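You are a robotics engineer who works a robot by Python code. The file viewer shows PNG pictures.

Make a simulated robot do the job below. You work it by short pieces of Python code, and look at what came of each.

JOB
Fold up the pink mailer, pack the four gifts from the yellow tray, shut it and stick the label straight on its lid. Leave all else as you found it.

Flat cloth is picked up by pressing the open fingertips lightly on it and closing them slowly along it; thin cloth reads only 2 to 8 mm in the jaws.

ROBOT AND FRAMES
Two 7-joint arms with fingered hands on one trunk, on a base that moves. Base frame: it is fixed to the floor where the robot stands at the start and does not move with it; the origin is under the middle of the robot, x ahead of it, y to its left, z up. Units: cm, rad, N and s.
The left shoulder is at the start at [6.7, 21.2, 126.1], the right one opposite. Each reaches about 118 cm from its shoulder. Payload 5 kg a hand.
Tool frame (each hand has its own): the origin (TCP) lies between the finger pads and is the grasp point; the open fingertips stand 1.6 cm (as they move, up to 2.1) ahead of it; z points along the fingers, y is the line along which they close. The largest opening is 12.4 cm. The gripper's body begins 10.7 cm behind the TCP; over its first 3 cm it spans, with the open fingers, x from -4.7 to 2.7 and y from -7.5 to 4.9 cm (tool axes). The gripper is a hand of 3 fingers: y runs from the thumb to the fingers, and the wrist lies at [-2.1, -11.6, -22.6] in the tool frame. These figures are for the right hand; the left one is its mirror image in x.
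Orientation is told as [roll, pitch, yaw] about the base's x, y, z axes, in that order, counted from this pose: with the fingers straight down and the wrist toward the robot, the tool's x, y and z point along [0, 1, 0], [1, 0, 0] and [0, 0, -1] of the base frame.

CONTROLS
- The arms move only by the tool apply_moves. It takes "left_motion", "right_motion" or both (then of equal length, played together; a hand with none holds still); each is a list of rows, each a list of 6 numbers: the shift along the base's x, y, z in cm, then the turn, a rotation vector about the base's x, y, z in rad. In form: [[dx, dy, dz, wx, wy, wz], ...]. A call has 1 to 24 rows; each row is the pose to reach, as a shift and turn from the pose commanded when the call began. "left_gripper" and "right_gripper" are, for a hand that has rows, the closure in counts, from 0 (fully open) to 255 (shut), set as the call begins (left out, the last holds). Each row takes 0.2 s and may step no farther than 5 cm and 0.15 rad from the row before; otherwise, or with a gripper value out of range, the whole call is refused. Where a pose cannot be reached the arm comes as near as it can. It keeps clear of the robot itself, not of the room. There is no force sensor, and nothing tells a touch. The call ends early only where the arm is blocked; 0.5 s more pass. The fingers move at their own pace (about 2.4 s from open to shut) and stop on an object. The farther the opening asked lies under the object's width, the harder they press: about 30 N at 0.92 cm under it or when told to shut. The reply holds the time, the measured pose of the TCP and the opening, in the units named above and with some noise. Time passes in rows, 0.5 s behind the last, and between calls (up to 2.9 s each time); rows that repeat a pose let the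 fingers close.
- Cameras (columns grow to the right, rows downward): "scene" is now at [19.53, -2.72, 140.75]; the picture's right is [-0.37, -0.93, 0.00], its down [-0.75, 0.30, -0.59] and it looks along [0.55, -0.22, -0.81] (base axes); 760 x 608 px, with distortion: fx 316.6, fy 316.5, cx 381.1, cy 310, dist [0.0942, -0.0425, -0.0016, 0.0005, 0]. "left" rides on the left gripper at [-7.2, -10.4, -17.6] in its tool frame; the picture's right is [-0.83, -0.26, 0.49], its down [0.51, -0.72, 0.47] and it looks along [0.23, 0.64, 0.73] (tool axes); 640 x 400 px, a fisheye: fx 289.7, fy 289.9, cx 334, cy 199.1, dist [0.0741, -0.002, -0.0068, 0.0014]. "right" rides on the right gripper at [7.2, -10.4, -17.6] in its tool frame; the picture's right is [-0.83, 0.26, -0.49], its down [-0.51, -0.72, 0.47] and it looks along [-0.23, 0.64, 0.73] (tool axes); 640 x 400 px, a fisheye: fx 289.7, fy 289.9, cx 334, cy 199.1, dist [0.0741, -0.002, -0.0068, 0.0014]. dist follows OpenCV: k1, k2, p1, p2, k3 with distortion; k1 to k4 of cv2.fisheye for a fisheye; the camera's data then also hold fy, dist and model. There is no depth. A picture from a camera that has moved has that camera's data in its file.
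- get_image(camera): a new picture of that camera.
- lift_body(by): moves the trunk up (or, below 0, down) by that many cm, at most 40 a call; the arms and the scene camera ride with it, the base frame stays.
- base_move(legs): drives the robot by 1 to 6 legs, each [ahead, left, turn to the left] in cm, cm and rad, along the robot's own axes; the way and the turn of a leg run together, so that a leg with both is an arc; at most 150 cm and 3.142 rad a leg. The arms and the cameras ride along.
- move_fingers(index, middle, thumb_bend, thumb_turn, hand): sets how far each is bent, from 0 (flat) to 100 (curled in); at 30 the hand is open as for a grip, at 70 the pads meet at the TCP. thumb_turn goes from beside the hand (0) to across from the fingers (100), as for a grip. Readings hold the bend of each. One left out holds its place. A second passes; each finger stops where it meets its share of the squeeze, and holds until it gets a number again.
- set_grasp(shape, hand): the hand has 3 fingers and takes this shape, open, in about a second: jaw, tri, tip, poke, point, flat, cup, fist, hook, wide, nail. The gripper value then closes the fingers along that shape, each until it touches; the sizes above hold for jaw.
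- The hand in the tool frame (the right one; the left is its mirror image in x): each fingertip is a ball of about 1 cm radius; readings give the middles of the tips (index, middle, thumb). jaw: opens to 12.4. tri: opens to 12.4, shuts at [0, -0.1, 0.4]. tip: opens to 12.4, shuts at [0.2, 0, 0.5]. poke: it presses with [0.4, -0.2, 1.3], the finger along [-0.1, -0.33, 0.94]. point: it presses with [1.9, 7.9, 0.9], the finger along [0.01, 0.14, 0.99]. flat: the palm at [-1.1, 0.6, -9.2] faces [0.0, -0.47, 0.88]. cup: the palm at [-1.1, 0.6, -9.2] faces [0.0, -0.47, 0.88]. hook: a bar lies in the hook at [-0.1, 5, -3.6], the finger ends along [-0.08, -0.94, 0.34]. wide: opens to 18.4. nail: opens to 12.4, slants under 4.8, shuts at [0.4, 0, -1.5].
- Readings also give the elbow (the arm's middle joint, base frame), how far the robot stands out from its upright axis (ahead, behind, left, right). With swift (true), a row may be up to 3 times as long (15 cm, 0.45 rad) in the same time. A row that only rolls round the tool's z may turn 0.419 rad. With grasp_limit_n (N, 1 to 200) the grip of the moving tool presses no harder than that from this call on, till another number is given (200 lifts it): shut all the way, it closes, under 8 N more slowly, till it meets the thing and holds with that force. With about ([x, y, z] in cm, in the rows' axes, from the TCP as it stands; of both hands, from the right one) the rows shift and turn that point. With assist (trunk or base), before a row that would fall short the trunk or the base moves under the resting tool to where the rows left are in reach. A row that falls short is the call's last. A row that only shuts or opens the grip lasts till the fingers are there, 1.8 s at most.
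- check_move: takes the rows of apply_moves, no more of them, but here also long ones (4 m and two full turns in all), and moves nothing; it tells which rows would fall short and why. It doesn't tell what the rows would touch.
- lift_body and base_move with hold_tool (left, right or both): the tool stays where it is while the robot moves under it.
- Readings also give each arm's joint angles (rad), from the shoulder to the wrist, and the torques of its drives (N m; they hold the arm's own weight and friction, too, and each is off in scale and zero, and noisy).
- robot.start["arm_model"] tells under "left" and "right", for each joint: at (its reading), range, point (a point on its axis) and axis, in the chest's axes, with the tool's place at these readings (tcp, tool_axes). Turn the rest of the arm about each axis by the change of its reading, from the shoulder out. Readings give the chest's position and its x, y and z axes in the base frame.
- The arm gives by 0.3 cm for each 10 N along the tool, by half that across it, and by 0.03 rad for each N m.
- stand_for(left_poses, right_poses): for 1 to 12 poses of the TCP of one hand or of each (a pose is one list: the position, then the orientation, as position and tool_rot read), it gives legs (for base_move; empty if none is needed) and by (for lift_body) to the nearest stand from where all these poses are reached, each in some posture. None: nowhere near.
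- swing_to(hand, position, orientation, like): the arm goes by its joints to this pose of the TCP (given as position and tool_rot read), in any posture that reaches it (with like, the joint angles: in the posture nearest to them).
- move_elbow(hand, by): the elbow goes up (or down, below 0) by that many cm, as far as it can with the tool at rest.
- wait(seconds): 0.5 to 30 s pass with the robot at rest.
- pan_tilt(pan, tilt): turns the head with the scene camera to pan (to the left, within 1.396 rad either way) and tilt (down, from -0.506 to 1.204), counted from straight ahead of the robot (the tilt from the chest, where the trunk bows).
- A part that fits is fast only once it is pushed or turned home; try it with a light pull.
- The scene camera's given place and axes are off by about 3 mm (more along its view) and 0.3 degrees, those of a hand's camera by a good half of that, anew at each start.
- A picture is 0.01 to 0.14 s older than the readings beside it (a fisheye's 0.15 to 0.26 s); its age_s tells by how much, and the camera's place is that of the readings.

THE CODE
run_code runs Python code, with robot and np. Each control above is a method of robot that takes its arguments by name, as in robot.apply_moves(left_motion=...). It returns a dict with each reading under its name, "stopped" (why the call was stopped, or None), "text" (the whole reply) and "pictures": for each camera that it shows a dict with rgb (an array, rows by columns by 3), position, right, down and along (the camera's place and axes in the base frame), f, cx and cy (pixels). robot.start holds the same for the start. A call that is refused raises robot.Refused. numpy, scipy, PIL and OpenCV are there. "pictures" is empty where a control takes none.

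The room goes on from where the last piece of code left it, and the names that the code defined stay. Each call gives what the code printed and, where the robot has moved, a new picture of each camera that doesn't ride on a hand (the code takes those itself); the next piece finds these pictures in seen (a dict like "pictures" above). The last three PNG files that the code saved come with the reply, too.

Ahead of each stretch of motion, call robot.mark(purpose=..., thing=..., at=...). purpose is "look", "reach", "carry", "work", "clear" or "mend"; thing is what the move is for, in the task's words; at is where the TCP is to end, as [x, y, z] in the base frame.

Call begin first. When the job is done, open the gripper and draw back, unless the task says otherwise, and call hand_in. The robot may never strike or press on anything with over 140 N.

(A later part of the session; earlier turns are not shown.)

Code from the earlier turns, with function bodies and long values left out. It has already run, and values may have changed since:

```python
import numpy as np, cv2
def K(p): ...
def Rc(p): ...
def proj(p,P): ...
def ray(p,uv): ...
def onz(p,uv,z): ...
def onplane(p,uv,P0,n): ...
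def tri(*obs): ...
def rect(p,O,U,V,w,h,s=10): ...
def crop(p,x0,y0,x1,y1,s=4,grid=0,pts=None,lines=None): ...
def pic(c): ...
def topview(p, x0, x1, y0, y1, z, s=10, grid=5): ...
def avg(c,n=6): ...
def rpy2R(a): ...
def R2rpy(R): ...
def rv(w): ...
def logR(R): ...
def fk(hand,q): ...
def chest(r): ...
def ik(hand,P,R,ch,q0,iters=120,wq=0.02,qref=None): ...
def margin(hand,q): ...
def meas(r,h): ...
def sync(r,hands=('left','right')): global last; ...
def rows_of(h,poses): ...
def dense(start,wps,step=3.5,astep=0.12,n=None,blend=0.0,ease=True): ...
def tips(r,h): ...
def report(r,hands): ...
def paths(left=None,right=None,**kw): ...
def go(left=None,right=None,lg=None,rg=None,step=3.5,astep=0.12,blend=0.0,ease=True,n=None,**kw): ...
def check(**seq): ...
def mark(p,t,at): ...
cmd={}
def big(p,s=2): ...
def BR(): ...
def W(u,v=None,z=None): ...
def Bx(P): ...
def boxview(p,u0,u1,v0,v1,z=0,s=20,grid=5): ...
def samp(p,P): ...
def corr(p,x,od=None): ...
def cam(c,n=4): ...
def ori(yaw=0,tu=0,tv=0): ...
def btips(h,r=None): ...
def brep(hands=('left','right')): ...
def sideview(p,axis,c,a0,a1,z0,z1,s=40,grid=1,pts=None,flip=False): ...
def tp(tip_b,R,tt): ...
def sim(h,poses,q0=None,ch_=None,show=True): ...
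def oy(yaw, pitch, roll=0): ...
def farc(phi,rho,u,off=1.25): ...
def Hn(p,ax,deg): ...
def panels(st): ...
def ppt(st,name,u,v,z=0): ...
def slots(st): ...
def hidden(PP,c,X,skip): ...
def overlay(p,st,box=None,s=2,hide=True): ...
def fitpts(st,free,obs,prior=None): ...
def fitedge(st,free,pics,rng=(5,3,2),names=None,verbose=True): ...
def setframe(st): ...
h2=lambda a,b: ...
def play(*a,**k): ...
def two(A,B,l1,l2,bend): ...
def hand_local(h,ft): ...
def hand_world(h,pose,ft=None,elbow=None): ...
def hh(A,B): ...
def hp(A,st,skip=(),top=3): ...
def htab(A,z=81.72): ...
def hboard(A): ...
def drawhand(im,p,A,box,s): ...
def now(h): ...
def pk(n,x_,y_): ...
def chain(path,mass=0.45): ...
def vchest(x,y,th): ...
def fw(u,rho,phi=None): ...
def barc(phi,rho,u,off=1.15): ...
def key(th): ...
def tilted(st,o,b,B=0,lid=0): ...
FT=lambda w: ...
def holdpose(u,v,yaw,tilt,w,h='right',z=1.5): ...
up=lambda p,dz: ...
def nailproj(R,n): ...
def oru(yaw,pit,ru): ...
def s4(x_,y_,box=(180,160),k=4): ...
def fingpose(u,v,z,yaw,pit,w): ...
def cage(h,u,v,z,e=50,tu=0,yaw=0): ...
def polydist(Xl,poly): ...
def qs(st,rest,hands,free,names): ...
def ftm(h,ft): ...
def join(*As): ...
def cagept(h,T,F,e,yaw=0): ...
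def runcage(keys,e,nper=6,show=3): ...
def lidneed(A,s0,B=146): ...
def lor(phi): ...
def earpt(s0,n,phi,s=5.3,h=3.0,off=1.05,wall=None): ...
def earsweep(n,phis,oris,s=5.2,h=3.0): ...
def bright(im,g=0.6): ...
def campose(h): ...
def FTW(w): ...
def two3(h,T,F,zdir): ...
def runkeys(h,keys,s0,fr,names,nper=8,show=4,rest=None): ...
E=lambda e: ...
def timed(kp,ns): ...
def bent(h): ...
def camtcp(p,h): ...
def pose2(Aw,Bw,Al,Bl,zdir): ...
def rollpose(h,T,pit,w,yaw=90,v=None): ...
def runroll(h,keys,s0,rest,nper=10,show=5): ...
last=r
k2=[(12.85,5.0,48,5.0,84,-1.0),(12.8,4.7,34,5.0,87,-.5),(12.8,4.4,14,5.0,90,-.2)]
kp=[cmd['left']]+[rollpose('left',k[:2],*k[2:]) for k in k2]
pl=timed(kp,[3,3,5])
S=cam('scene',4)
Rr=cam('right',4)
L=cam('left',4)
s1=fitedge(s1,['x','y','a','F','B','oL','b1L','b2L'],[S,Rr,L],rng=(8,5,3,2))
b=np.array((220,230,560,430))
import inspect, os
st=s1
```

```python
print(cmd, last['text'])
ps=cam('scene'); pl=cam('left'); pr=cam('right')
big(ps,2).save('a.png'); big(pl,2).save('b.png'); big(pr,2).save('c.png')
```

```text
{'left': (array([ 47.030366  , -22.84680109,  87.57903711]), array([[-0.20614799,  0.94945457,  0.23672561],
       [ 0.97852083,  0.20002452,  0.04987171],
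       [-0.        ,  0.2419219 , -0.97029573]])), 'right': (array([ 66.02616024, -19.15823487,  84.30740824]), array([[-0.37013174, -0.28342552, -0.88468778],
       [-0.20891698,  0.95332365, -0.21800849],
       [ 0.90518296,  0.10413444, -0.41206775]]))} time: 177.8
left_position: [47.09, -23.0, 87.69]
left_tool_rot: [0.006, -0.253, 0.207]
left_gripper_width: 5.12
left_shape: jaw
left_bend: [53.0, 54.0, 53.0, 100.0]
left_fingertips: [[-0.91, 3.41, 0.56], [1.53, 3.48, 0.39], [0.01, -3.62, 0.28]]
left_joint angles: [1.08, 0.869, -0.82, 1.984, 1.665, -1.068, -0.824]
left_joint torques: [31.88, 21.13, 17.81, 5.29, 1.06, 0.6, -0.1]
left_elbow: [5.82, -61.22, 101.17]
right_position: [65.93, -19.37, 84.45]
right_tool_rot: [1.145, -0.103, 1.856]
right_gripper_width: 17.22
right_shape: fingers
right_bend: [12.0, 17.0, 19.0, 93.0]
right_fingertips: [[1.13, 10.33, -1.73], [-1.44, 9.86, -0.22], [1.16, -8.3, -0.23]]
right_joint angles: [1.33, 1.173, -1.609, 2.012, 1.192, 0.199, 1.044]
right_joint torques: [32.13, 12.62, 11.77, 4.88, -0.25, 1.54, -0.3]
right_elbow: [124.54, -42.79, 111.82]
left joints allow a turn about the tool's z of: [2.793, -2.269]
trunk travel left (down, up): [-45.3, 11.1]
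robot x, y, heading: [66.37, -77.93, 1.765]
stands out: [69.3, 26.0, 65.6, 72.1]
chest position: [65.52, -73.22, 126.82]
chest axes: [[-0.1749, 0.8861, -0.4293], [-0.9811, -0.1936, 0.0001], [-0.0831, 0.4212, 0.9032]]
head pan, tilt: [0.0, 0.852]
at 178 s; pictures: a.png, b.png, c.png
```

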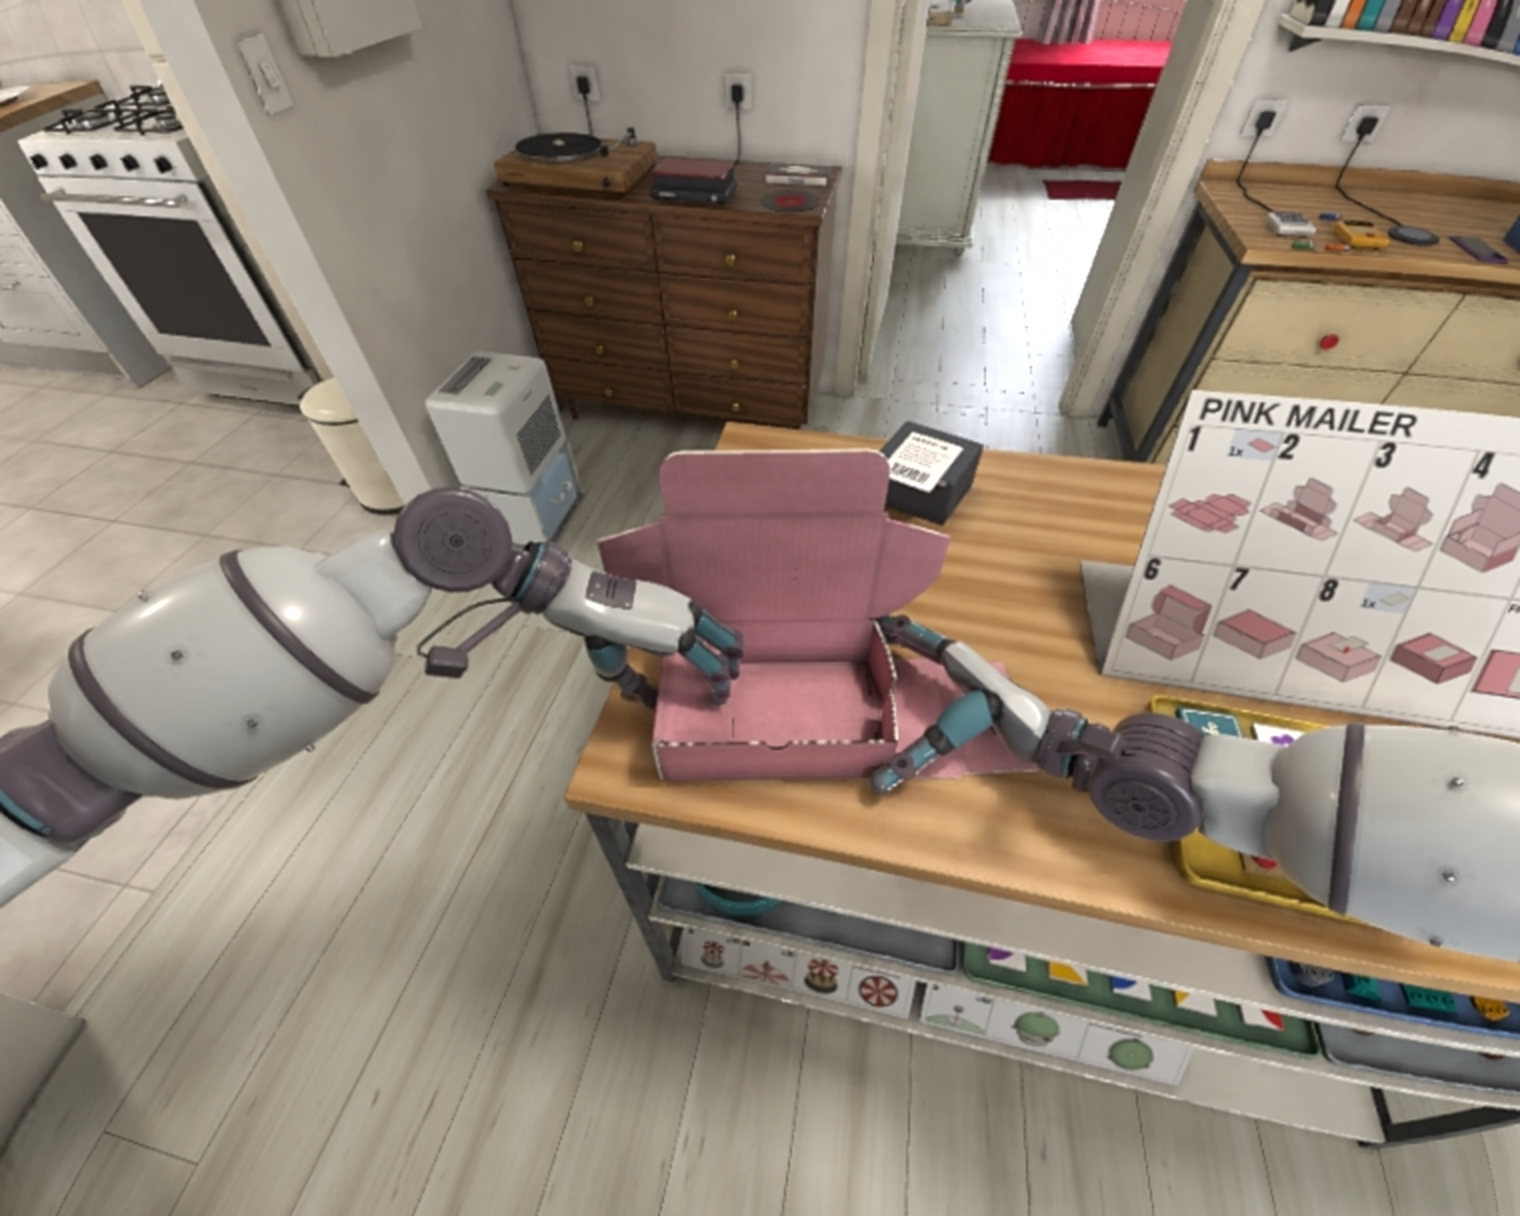

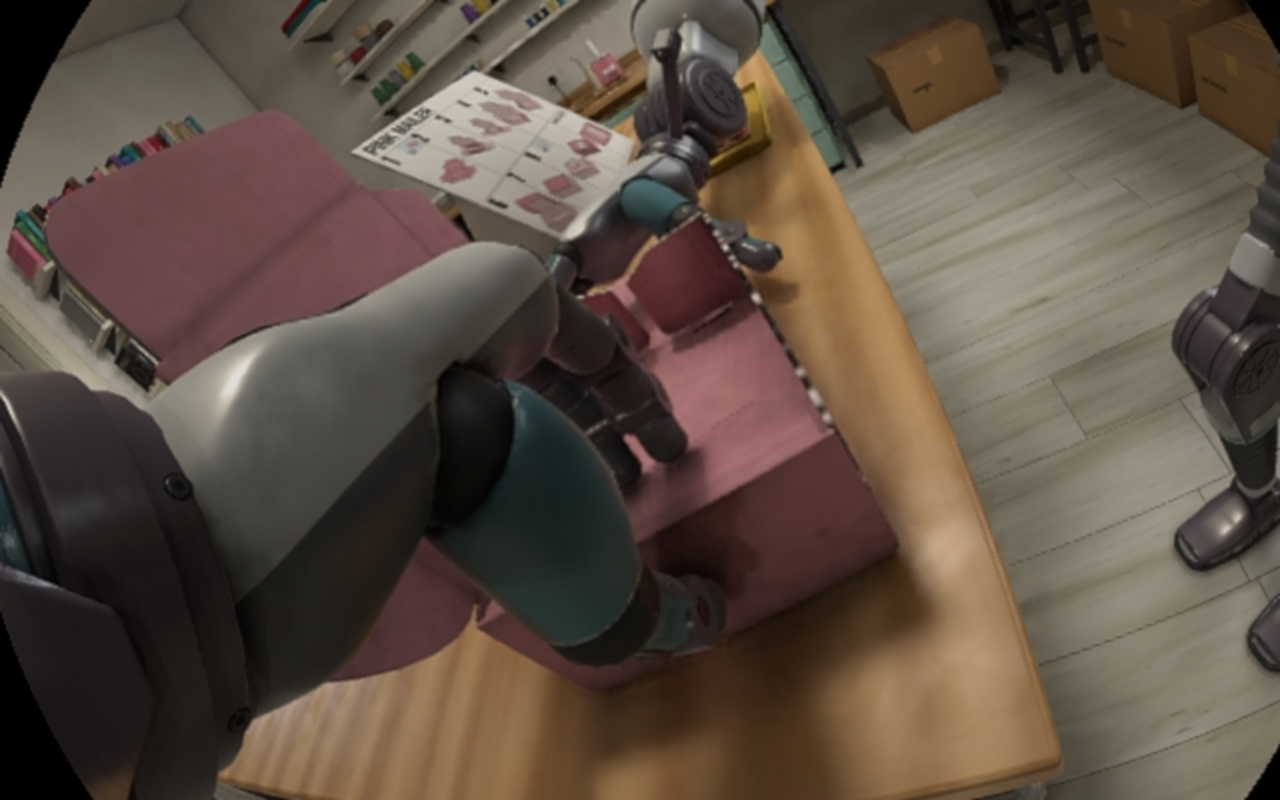

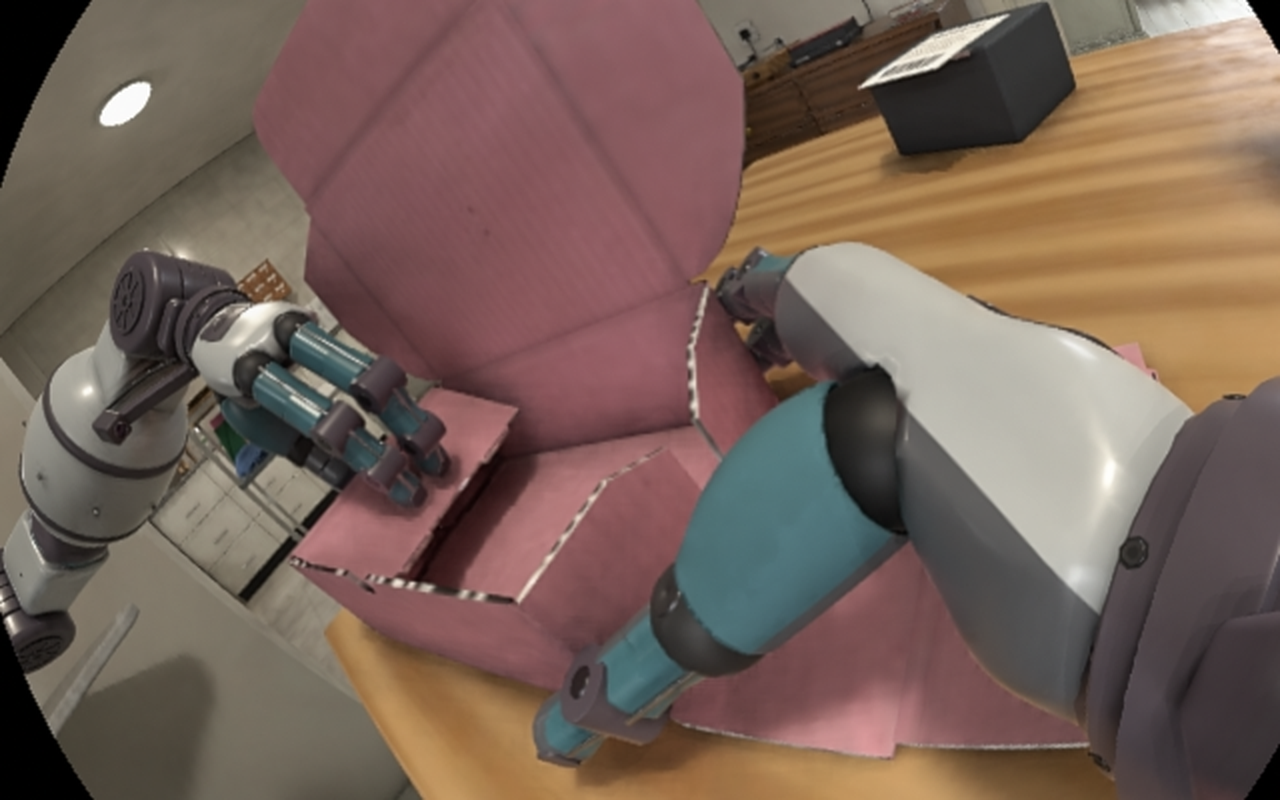

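```python
ws=np.array([5.0,4.0,3.0,2.0,1.2,0.85]); t=np.array([0,.24,.48,.72,.92,1])
seqL=[]
for w,x in zip(ws,t):
    p=rollpose('left',(12.8-0.05*x,4.4-1.0*x),14*(1-x),w,90,-.2-.1*x)
    ft=ftm('left',FTW(w)); T=Bx(p[0]+ft@p[1].T) if False else np.array([Bx(p[0]+p[1]@f) for f in ft])
    A=hand_world('left',p,ft)
    print(round(w,1),Bx(p[0]).round(2),T.round(2).tolist(),hp(A,st,skip=('iL','oL'),top=3))
    seqL.append(p)
print(Bx(cmd['left'][0]))
r=check(left=seqL)
```

```text
5.0 [-9.4  -0.2   5.66] [[-5.94, -1.03, 6.01], [-5.94, 1.37, 6.01], [-12.8, -0.2, 4.4]] [(0.3, 'thumb', 'eFL'), (0.5, 'thumb', 'eBL'), (1.8, 'thumb', 'brL')]
4.0 [-9.82 -0.22  5.13] [[-6.82, -1.05, 5.18], [-6.82, 1.35, 5.18], [-12.79, -0.22, 4.16]] [(0.3, 'thumb', 'eFL'), (0.4, 'thumb', 'eBL'), (1.8, 'thumb', 'brL')]
3.0 [-10.25  -0.25   4.65] [[-7.75, -1.08, 4.46], [-7.75, 1.32, 4.46], [-12.78, -0.25, 3.92]] [(0.3, 'thumb', 'eFL'), (0.4, 'thumb', 'eBL'), (1.8, 'thumb', 'brL')]
2.0 [-10.7   -0.27   4.22] [[-8.72, -1.1, 3.86], [-8.72, 1.3, 3.86], [-12.76, -0.27, 3.68]] [(0.3, 'thumb', 'eFL'), (0.4, 'thumb', 'eBL'), (1.5, 'index', 'eFL')]
1.2 [-11.06  -0.29   3.91] [[-9.5, -1.12, 3.44], [-9.5, 1.28, 3.44], [-12.75, -0.29, 3.48]] [(0.3, 'thumb', 'eFL'), (0.4, 'thumb', 'eBL'), (0.7, 'index', 'eFL')]
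0.8 [-11.22  -0.3    3.8 ] [[-9.85, -1.13, 3.3], [-9.85, 1.27, 3.3], [-12.75, -0.3, 3.4]] [(0.3, 'index', 'eFL'), (0.3, 'middle', 'eBL'), (0.3, 'thumb', 'eFL')]
[-9.29600928 -0.15649941  5.65903711]
every row is in reach
left fingertips at the last pose, as now bent (base frame): [[48.8, -23.8, 85.3], [48.3, -21.4, 85.4], [41.7, -24.4, 85.5]]
at 178 s; pictures: scene
```

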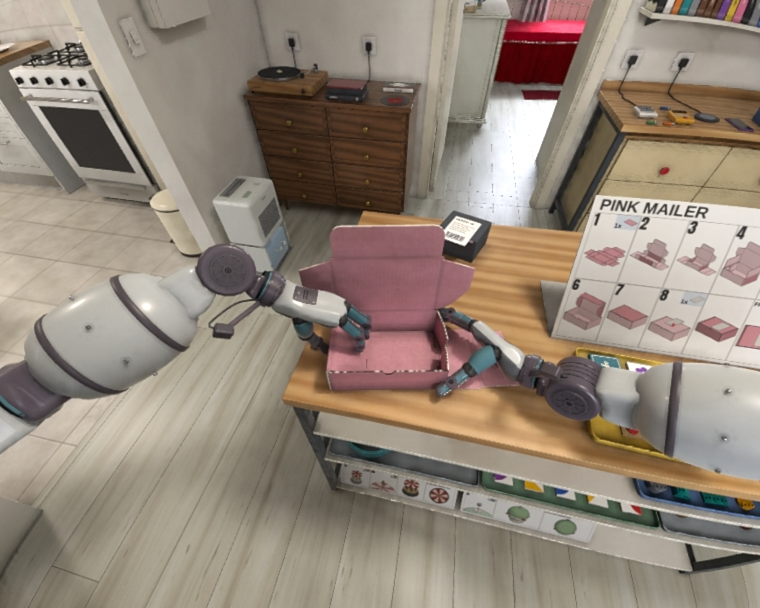

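```python
mark('work','left side wall of the pink mailer',seqL[-1][0])
r=play(left=seqL[1:],lg=255)
print(r['text'][:500]); brep()
ps=cam('scene'); pl=cam('left'); pr=cam('right')
crop(ps,270,200,510,420,5).save('a.png'); big(pl,2).save('b.png'); big(pr,2).save('c.png')
```

```text
left P [ 45.21 -23.66  85.84] rpy [ 0.1 -0.2 12.7] err [ 0.03 -0.26  0.12] [ 0.1 -0.2  0.2] w 4.09 elb [  6. -59. 102.] marg 0.5
time: 179.3
left_position: [45.21, -23.66, 85.84]
left_tool_rot: [0.001, -0.003, 0.221]
left_gripper_width: 4.09
left_shape: jaw
left_bend: [59.0, 56.0, 58.0, 100.0]
left_fingertips: [[-0.81, 2.72, 0.51], [1.55, 3.18, 0.48], [0.02, -2.68, 0.31]]
left_joint angles: [1.175, 0.855, -0.92, 2.011, 1.464, -1.208, -0.648]
left_joint torques: [32.7, 18.56, 16.8, 5.63, 0.93, 0.32, -0.28]
left_elbow: [6.3, -58.72, 102.46]
right_position: [66.03, -19.24, 84.44]
right_tool_rot: [1.146, -0.103, 1.859]
right_
left TCP [-11.25  -0.56   3.92] cmd [-11.22  -0.3    3.8 ] tips [[-8.53, -1.36, 3.42], [-8.07, 1.0, 3.45], [-13.93, -0.54, 3.6]] tool [[-0.81, 2.72, 0.51], [1.55, 3.18, 0.48], [0.02, -2.68, 0.31]] bend [59.0, 56.0, 58.0, 100.0]
right TCP [10.03 -0.75  2.52] cmd [10.05 -0.67  2.39] tips [[9.85, 8.95, 5.16], [10.18, 9.61, 2.26], [10.18, -8.86, 2.77]] tool [[1.28, 9.91, -1.12], [-1.56, 10.24, -0.25], [1.16, -8.03, -0.06]] bend [15.0, 15.0, 20.0, 93.0]
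at 179 s; pictures: scene, a.png, b.png, c.png
```

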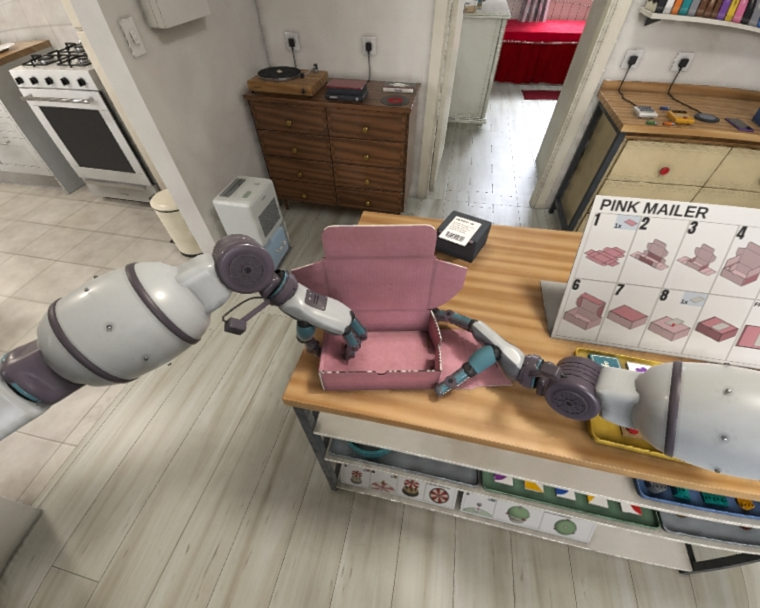

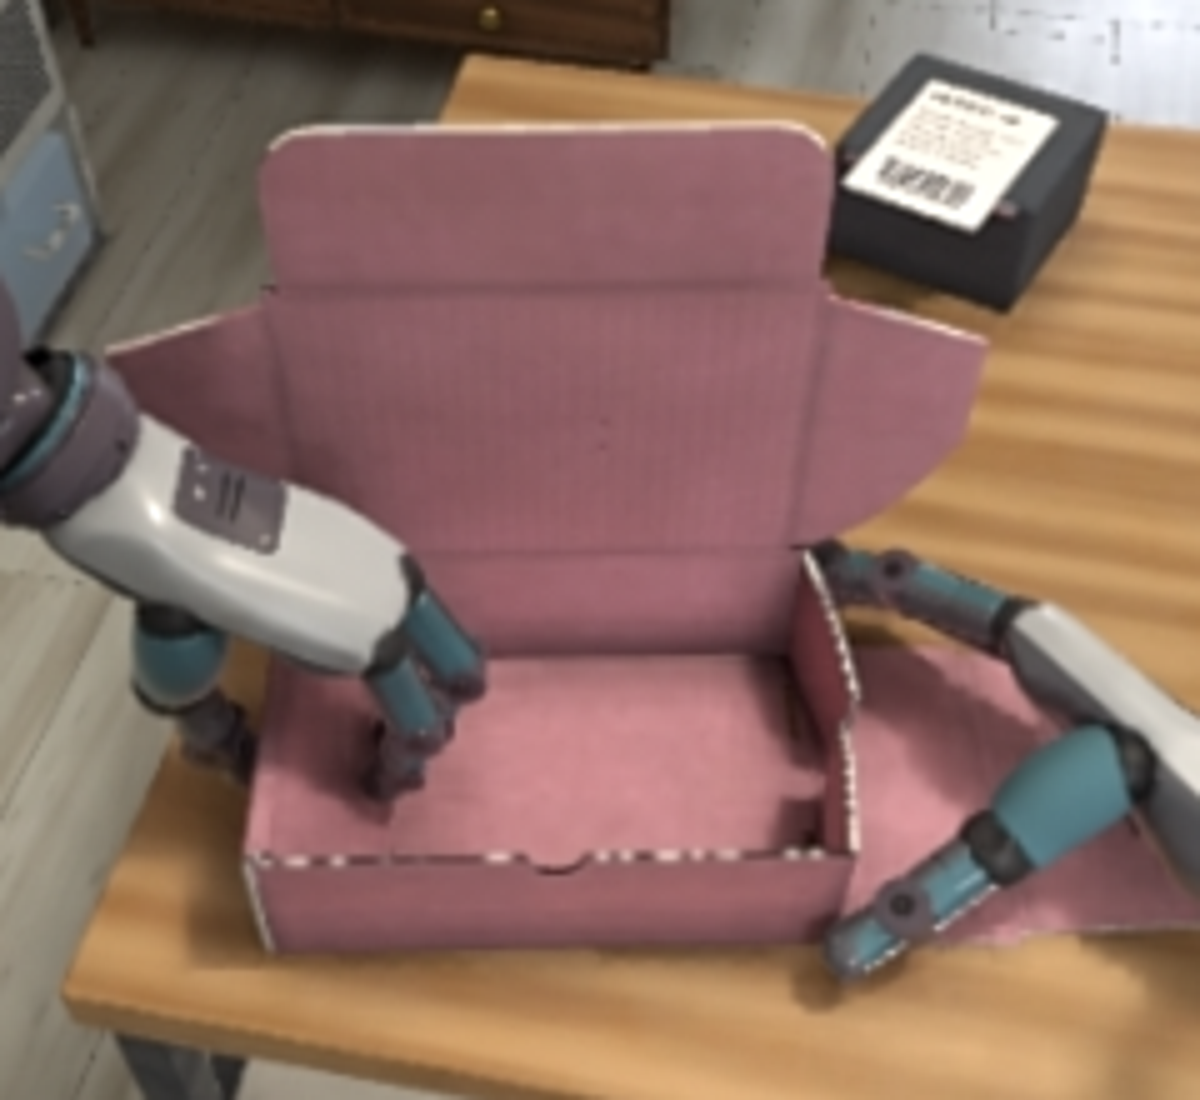

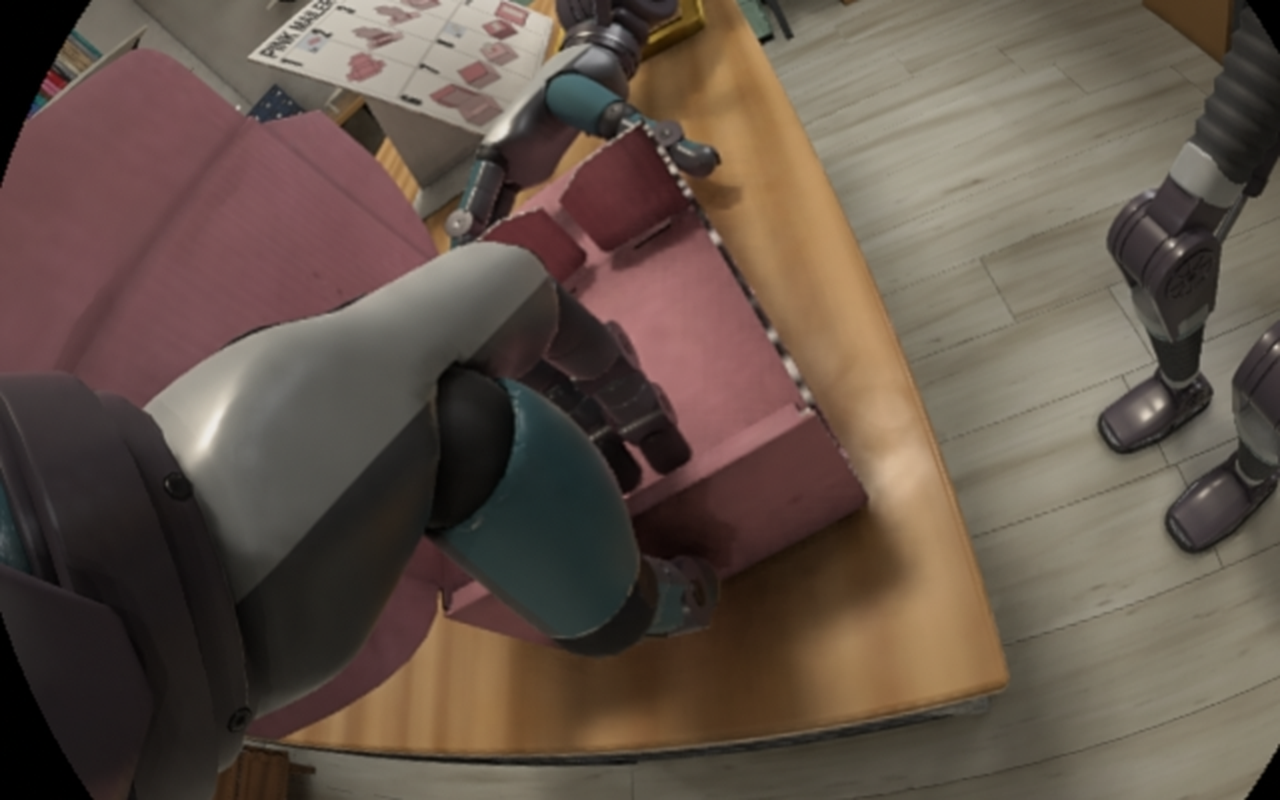

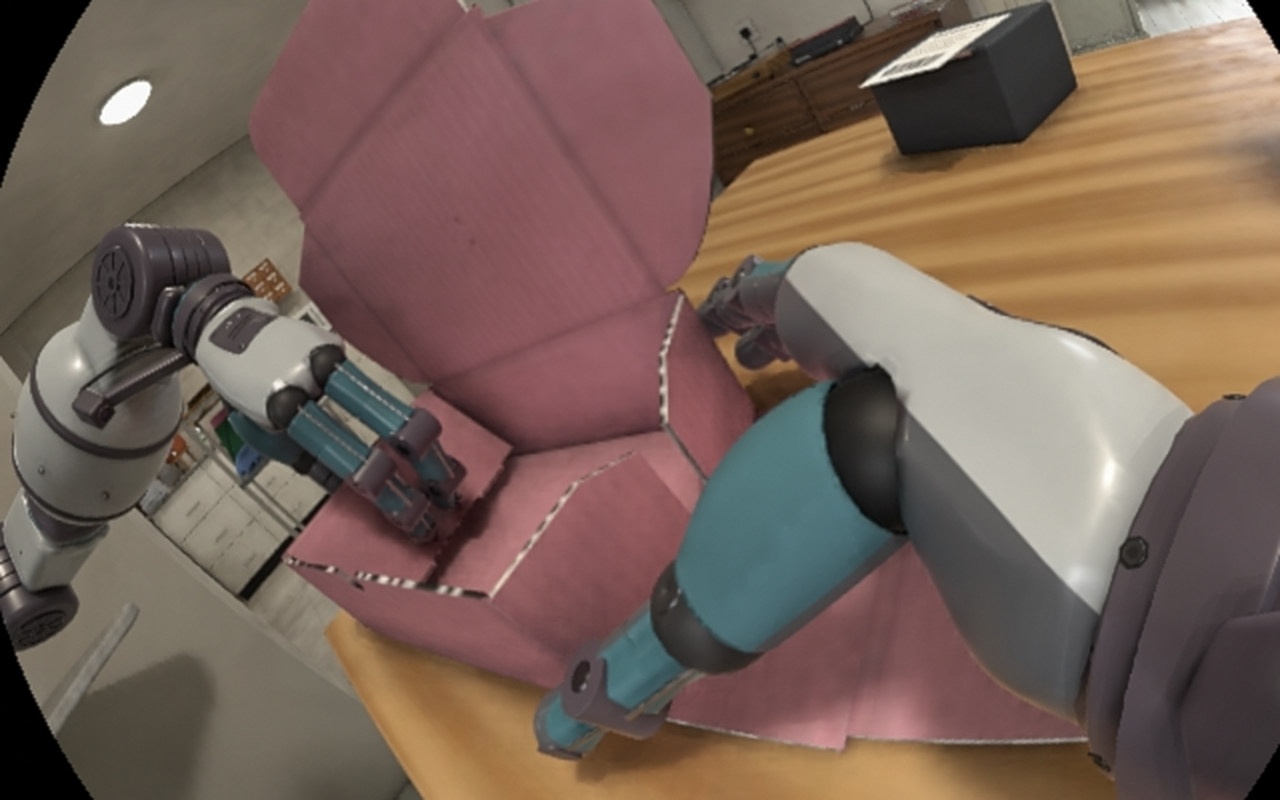

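```python
s0=dict(st); s0['x']-=1.3; s0['y']-=0.3; s0['b2L']=62
s1=fitedge(s0,['x','y','a','F','B','oL','b1L','b2L','eFR','eBR','rx','ry','z'],[ps,pl,pr],rng=(6,4,2))
overlay(ps,s1,(270,200,510,420),5).save('a.png'); overlay(pl,s1,None,2).save('b.png'); overlay(pr,s1,(100,130,420,400),4).save('c.png')
print(bent('left'))
print(r['text'][500:])
```

```text
x=54.67(0.02) y=-20.91(0.02) a=12.60(0.07) F=89.99(0.32) B=88.27(0.12) oL=89.85(0.23) b1L=67.04(4.86) b2L=80.33(4.76) eFR=86.21(0.53) eBR=80.01(0.51) rx=0.95(0.13) ry=0.15(0.07) z=81.97(0.02) | n 1087 med 0.31
[[-8.5, -1.3, 3.4], [-8.1, 0.9, 3.5], [-14.0, -0.5, 3.6]]
gripper_width: 16.52
right_shape: fingers
right_bend: [15.0, 15.0, 20.0, 93.0]
right_fingertips: [[1.28, 9.91, -1.12], [-1.56, 10.24, -0.25], [1.16, -8.03, -0.06]]
right_joint angles: [1.333, 1.171, -1.611, 2.012, 1.19, 0.199, 1.047]
right_joint torques: [31.07, 13.29, 11.74, 4.78, -0.15, 1.48, -0.36]
right_elbow: [124.54, -42.79, 111.82]
left joints allow a turn about the tool's z of: [2.793, -2.094]
trunk travel left (down, up): [-45.3, 11.1]
robot x, y, heading: [66.37, -77.93, 1.765]
stands out: [69.5, 26.0, 64.8, 72.1]
chest position: [65.52, -73.21, 126.83]
chest axes: [[-0.1748, 0.8861, -0.4293], [-0.9811, -0.1936, 0.0], [-0.0831, 0.4212, 0.9032]]
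head pan, tilt: [0.0, 0.852]
at 179 s; pictures: scene, a.png, b.png, c.png
```

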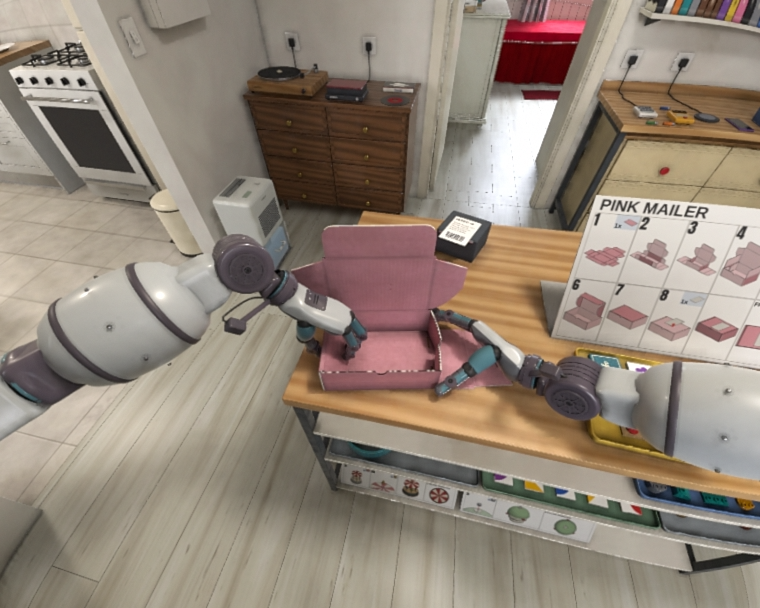

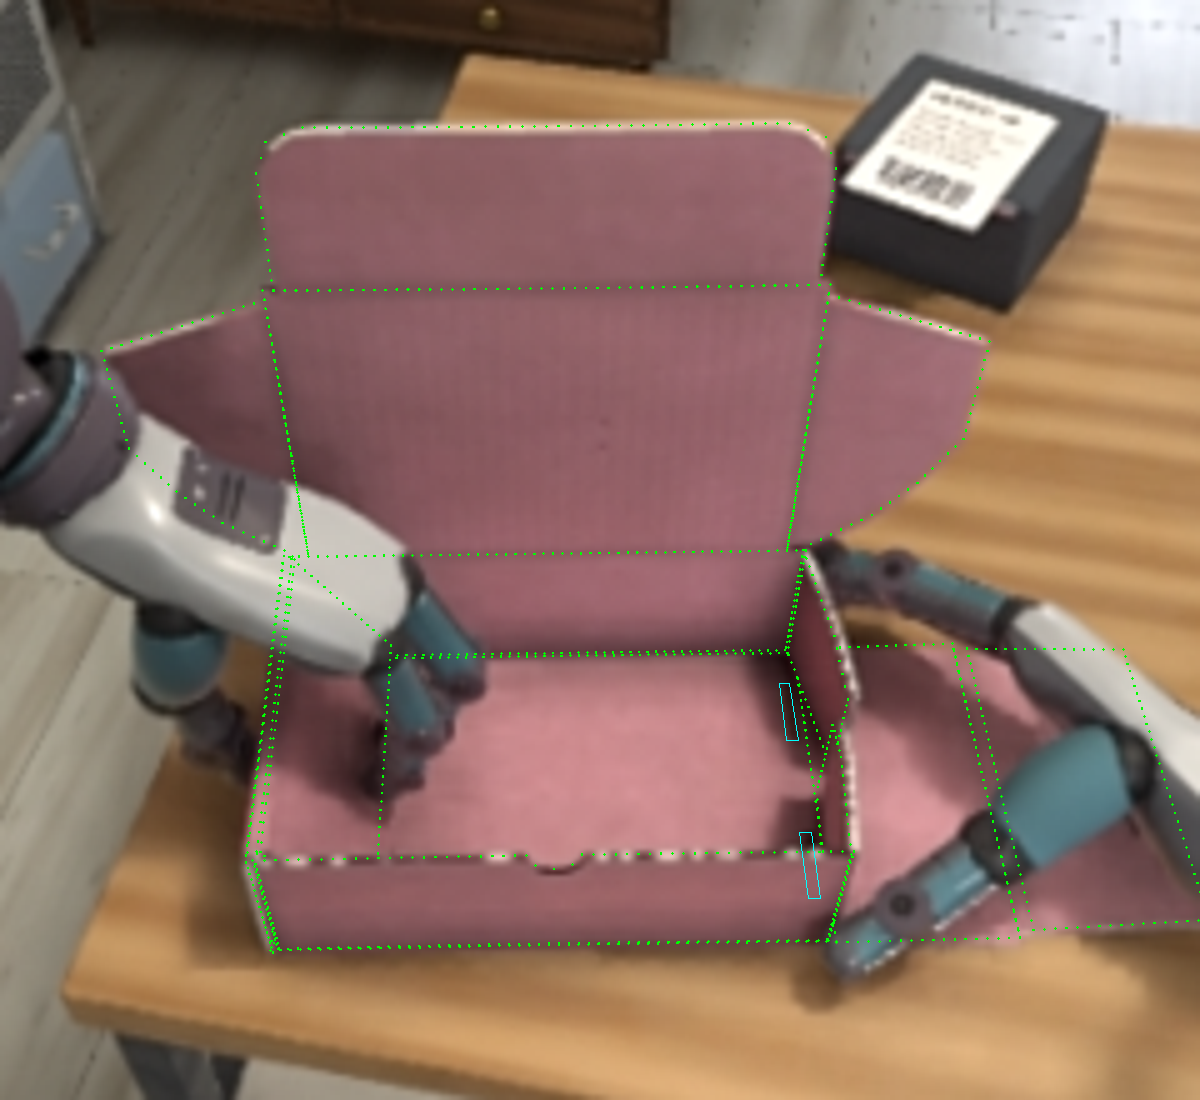

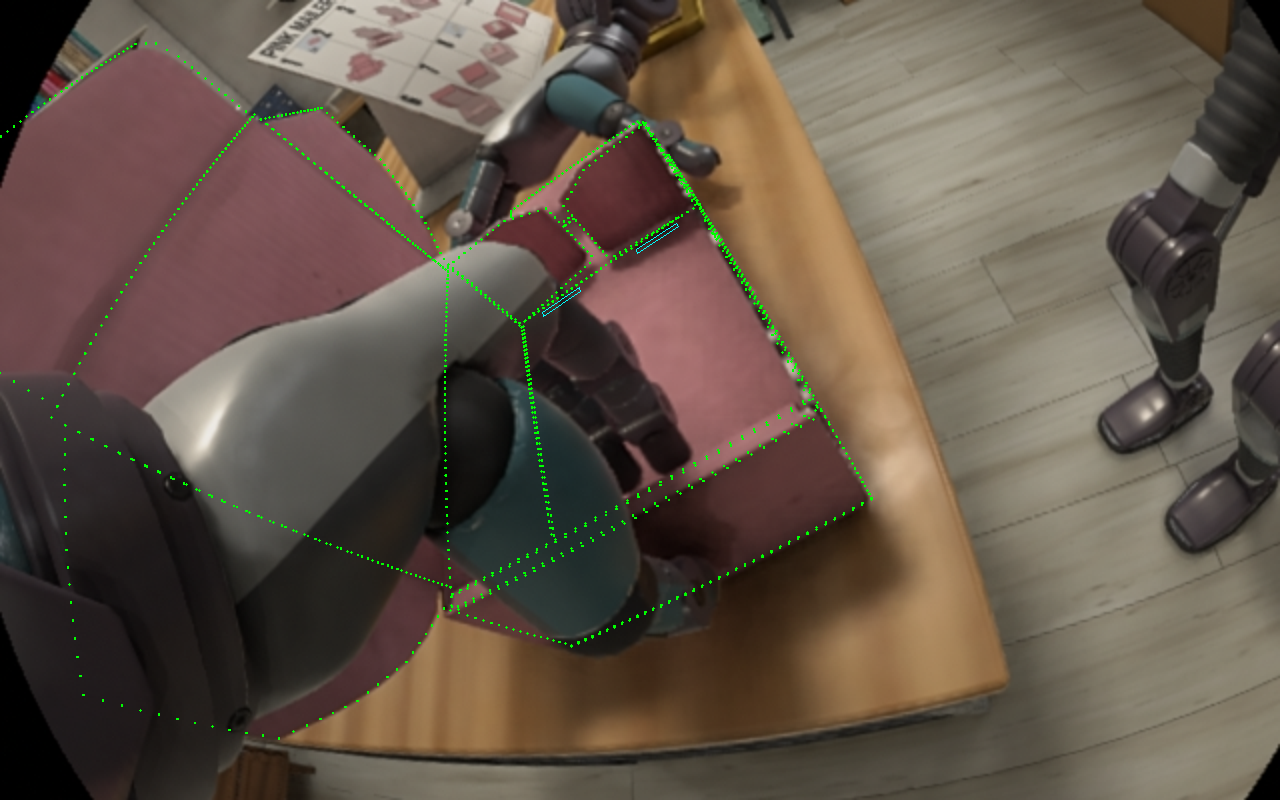

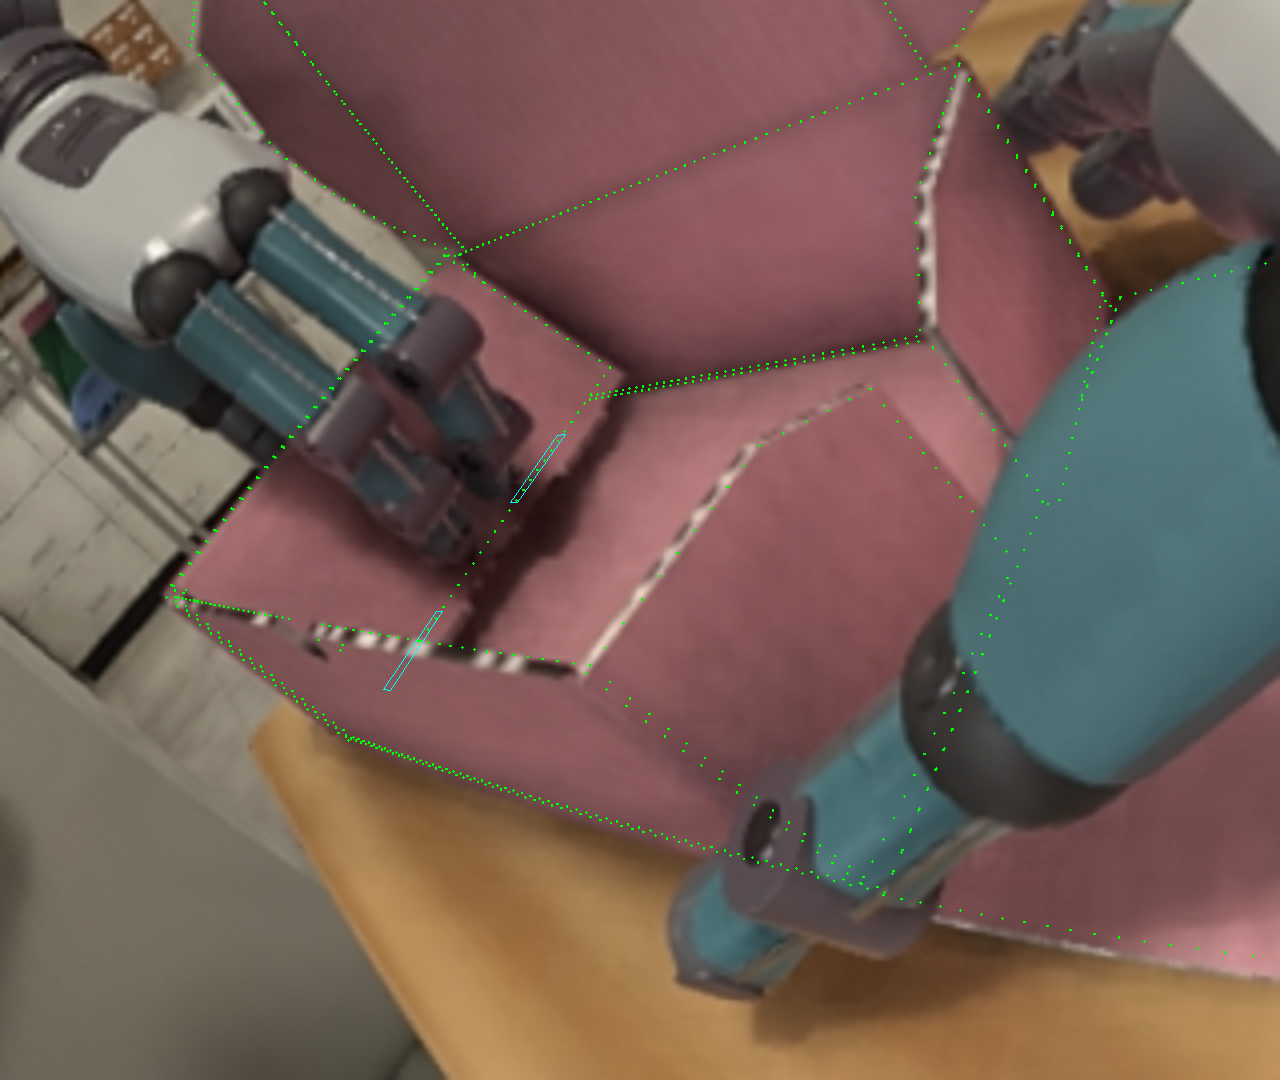

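```python
st=s1; setframe(st)
mark('work','left side wall of the pink mailer',cmd['left'][0])
r=robot.move_fingers(index=70,middle=70,thumb_bend=70,hand='left'); last=r
print(r['text'][:330]); brep()
print([l for l in r['text'].split('\n') if 'click' in l.lower() or 'sound' in l.lower() or 'heard' in l.lower()])
ps=cam('scene'); pl=cam('left'); pr=cam('right')
crop(ps,270,200,510,420,5).save('a.png'); big(pl,2).save('b.png'); crop(pr,100,130,420,400,4).save('c.png')
```

```text
time: 180.7
left_position: [45.09, -23.57, 85.76]
left_tool_rot: [0.002, -0.005, 0.221]
left_gripper_width: 2.8
left_shape: fingers
left_bend: [65.0, 63.0, 68.0, 100.0]
left_fingertips: [[-0.84, 1.45, 0.6], [1.77, 1.49, 0.84], [0.46, -2.57, 0.57]]
left_joint angles: [1.175, 0.857, -0.918, 2.011, 1.464, -1.206, -0.649]
left_joint
left TCP [-9.93 -0.51  3.84] cmd [-9.81 -0.37  3.8 ] tips [[-8.48, -1.35, 3.25], [-8.44, 1.26, 3.01], [-12.5, -0.05, 3.26]] tool [[-0.84, 1.45, 0.6], [1.77, 1.49, 0.84], [0.46, -2.57, 0.57]] bend [65.0, 63.0, 68.0, 100.0]
right TCP [11.47 -0.84  2.51] cmd [11.46 -0.77  2.39] tips [[11.48, 9.17, 5.27], [11.64, 9.52, 2.25], [11.67, -9.16, 2.75]] tool [[1.28, 10.21, -1.34], [-1.56, 10.24, -0.25], [1.15, -8.25, -0.11]] bend [12.0, 15.0, 20.0, 93.0]
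[]
at 181 s; pictures: scene, a.png, b.png, c.png
```

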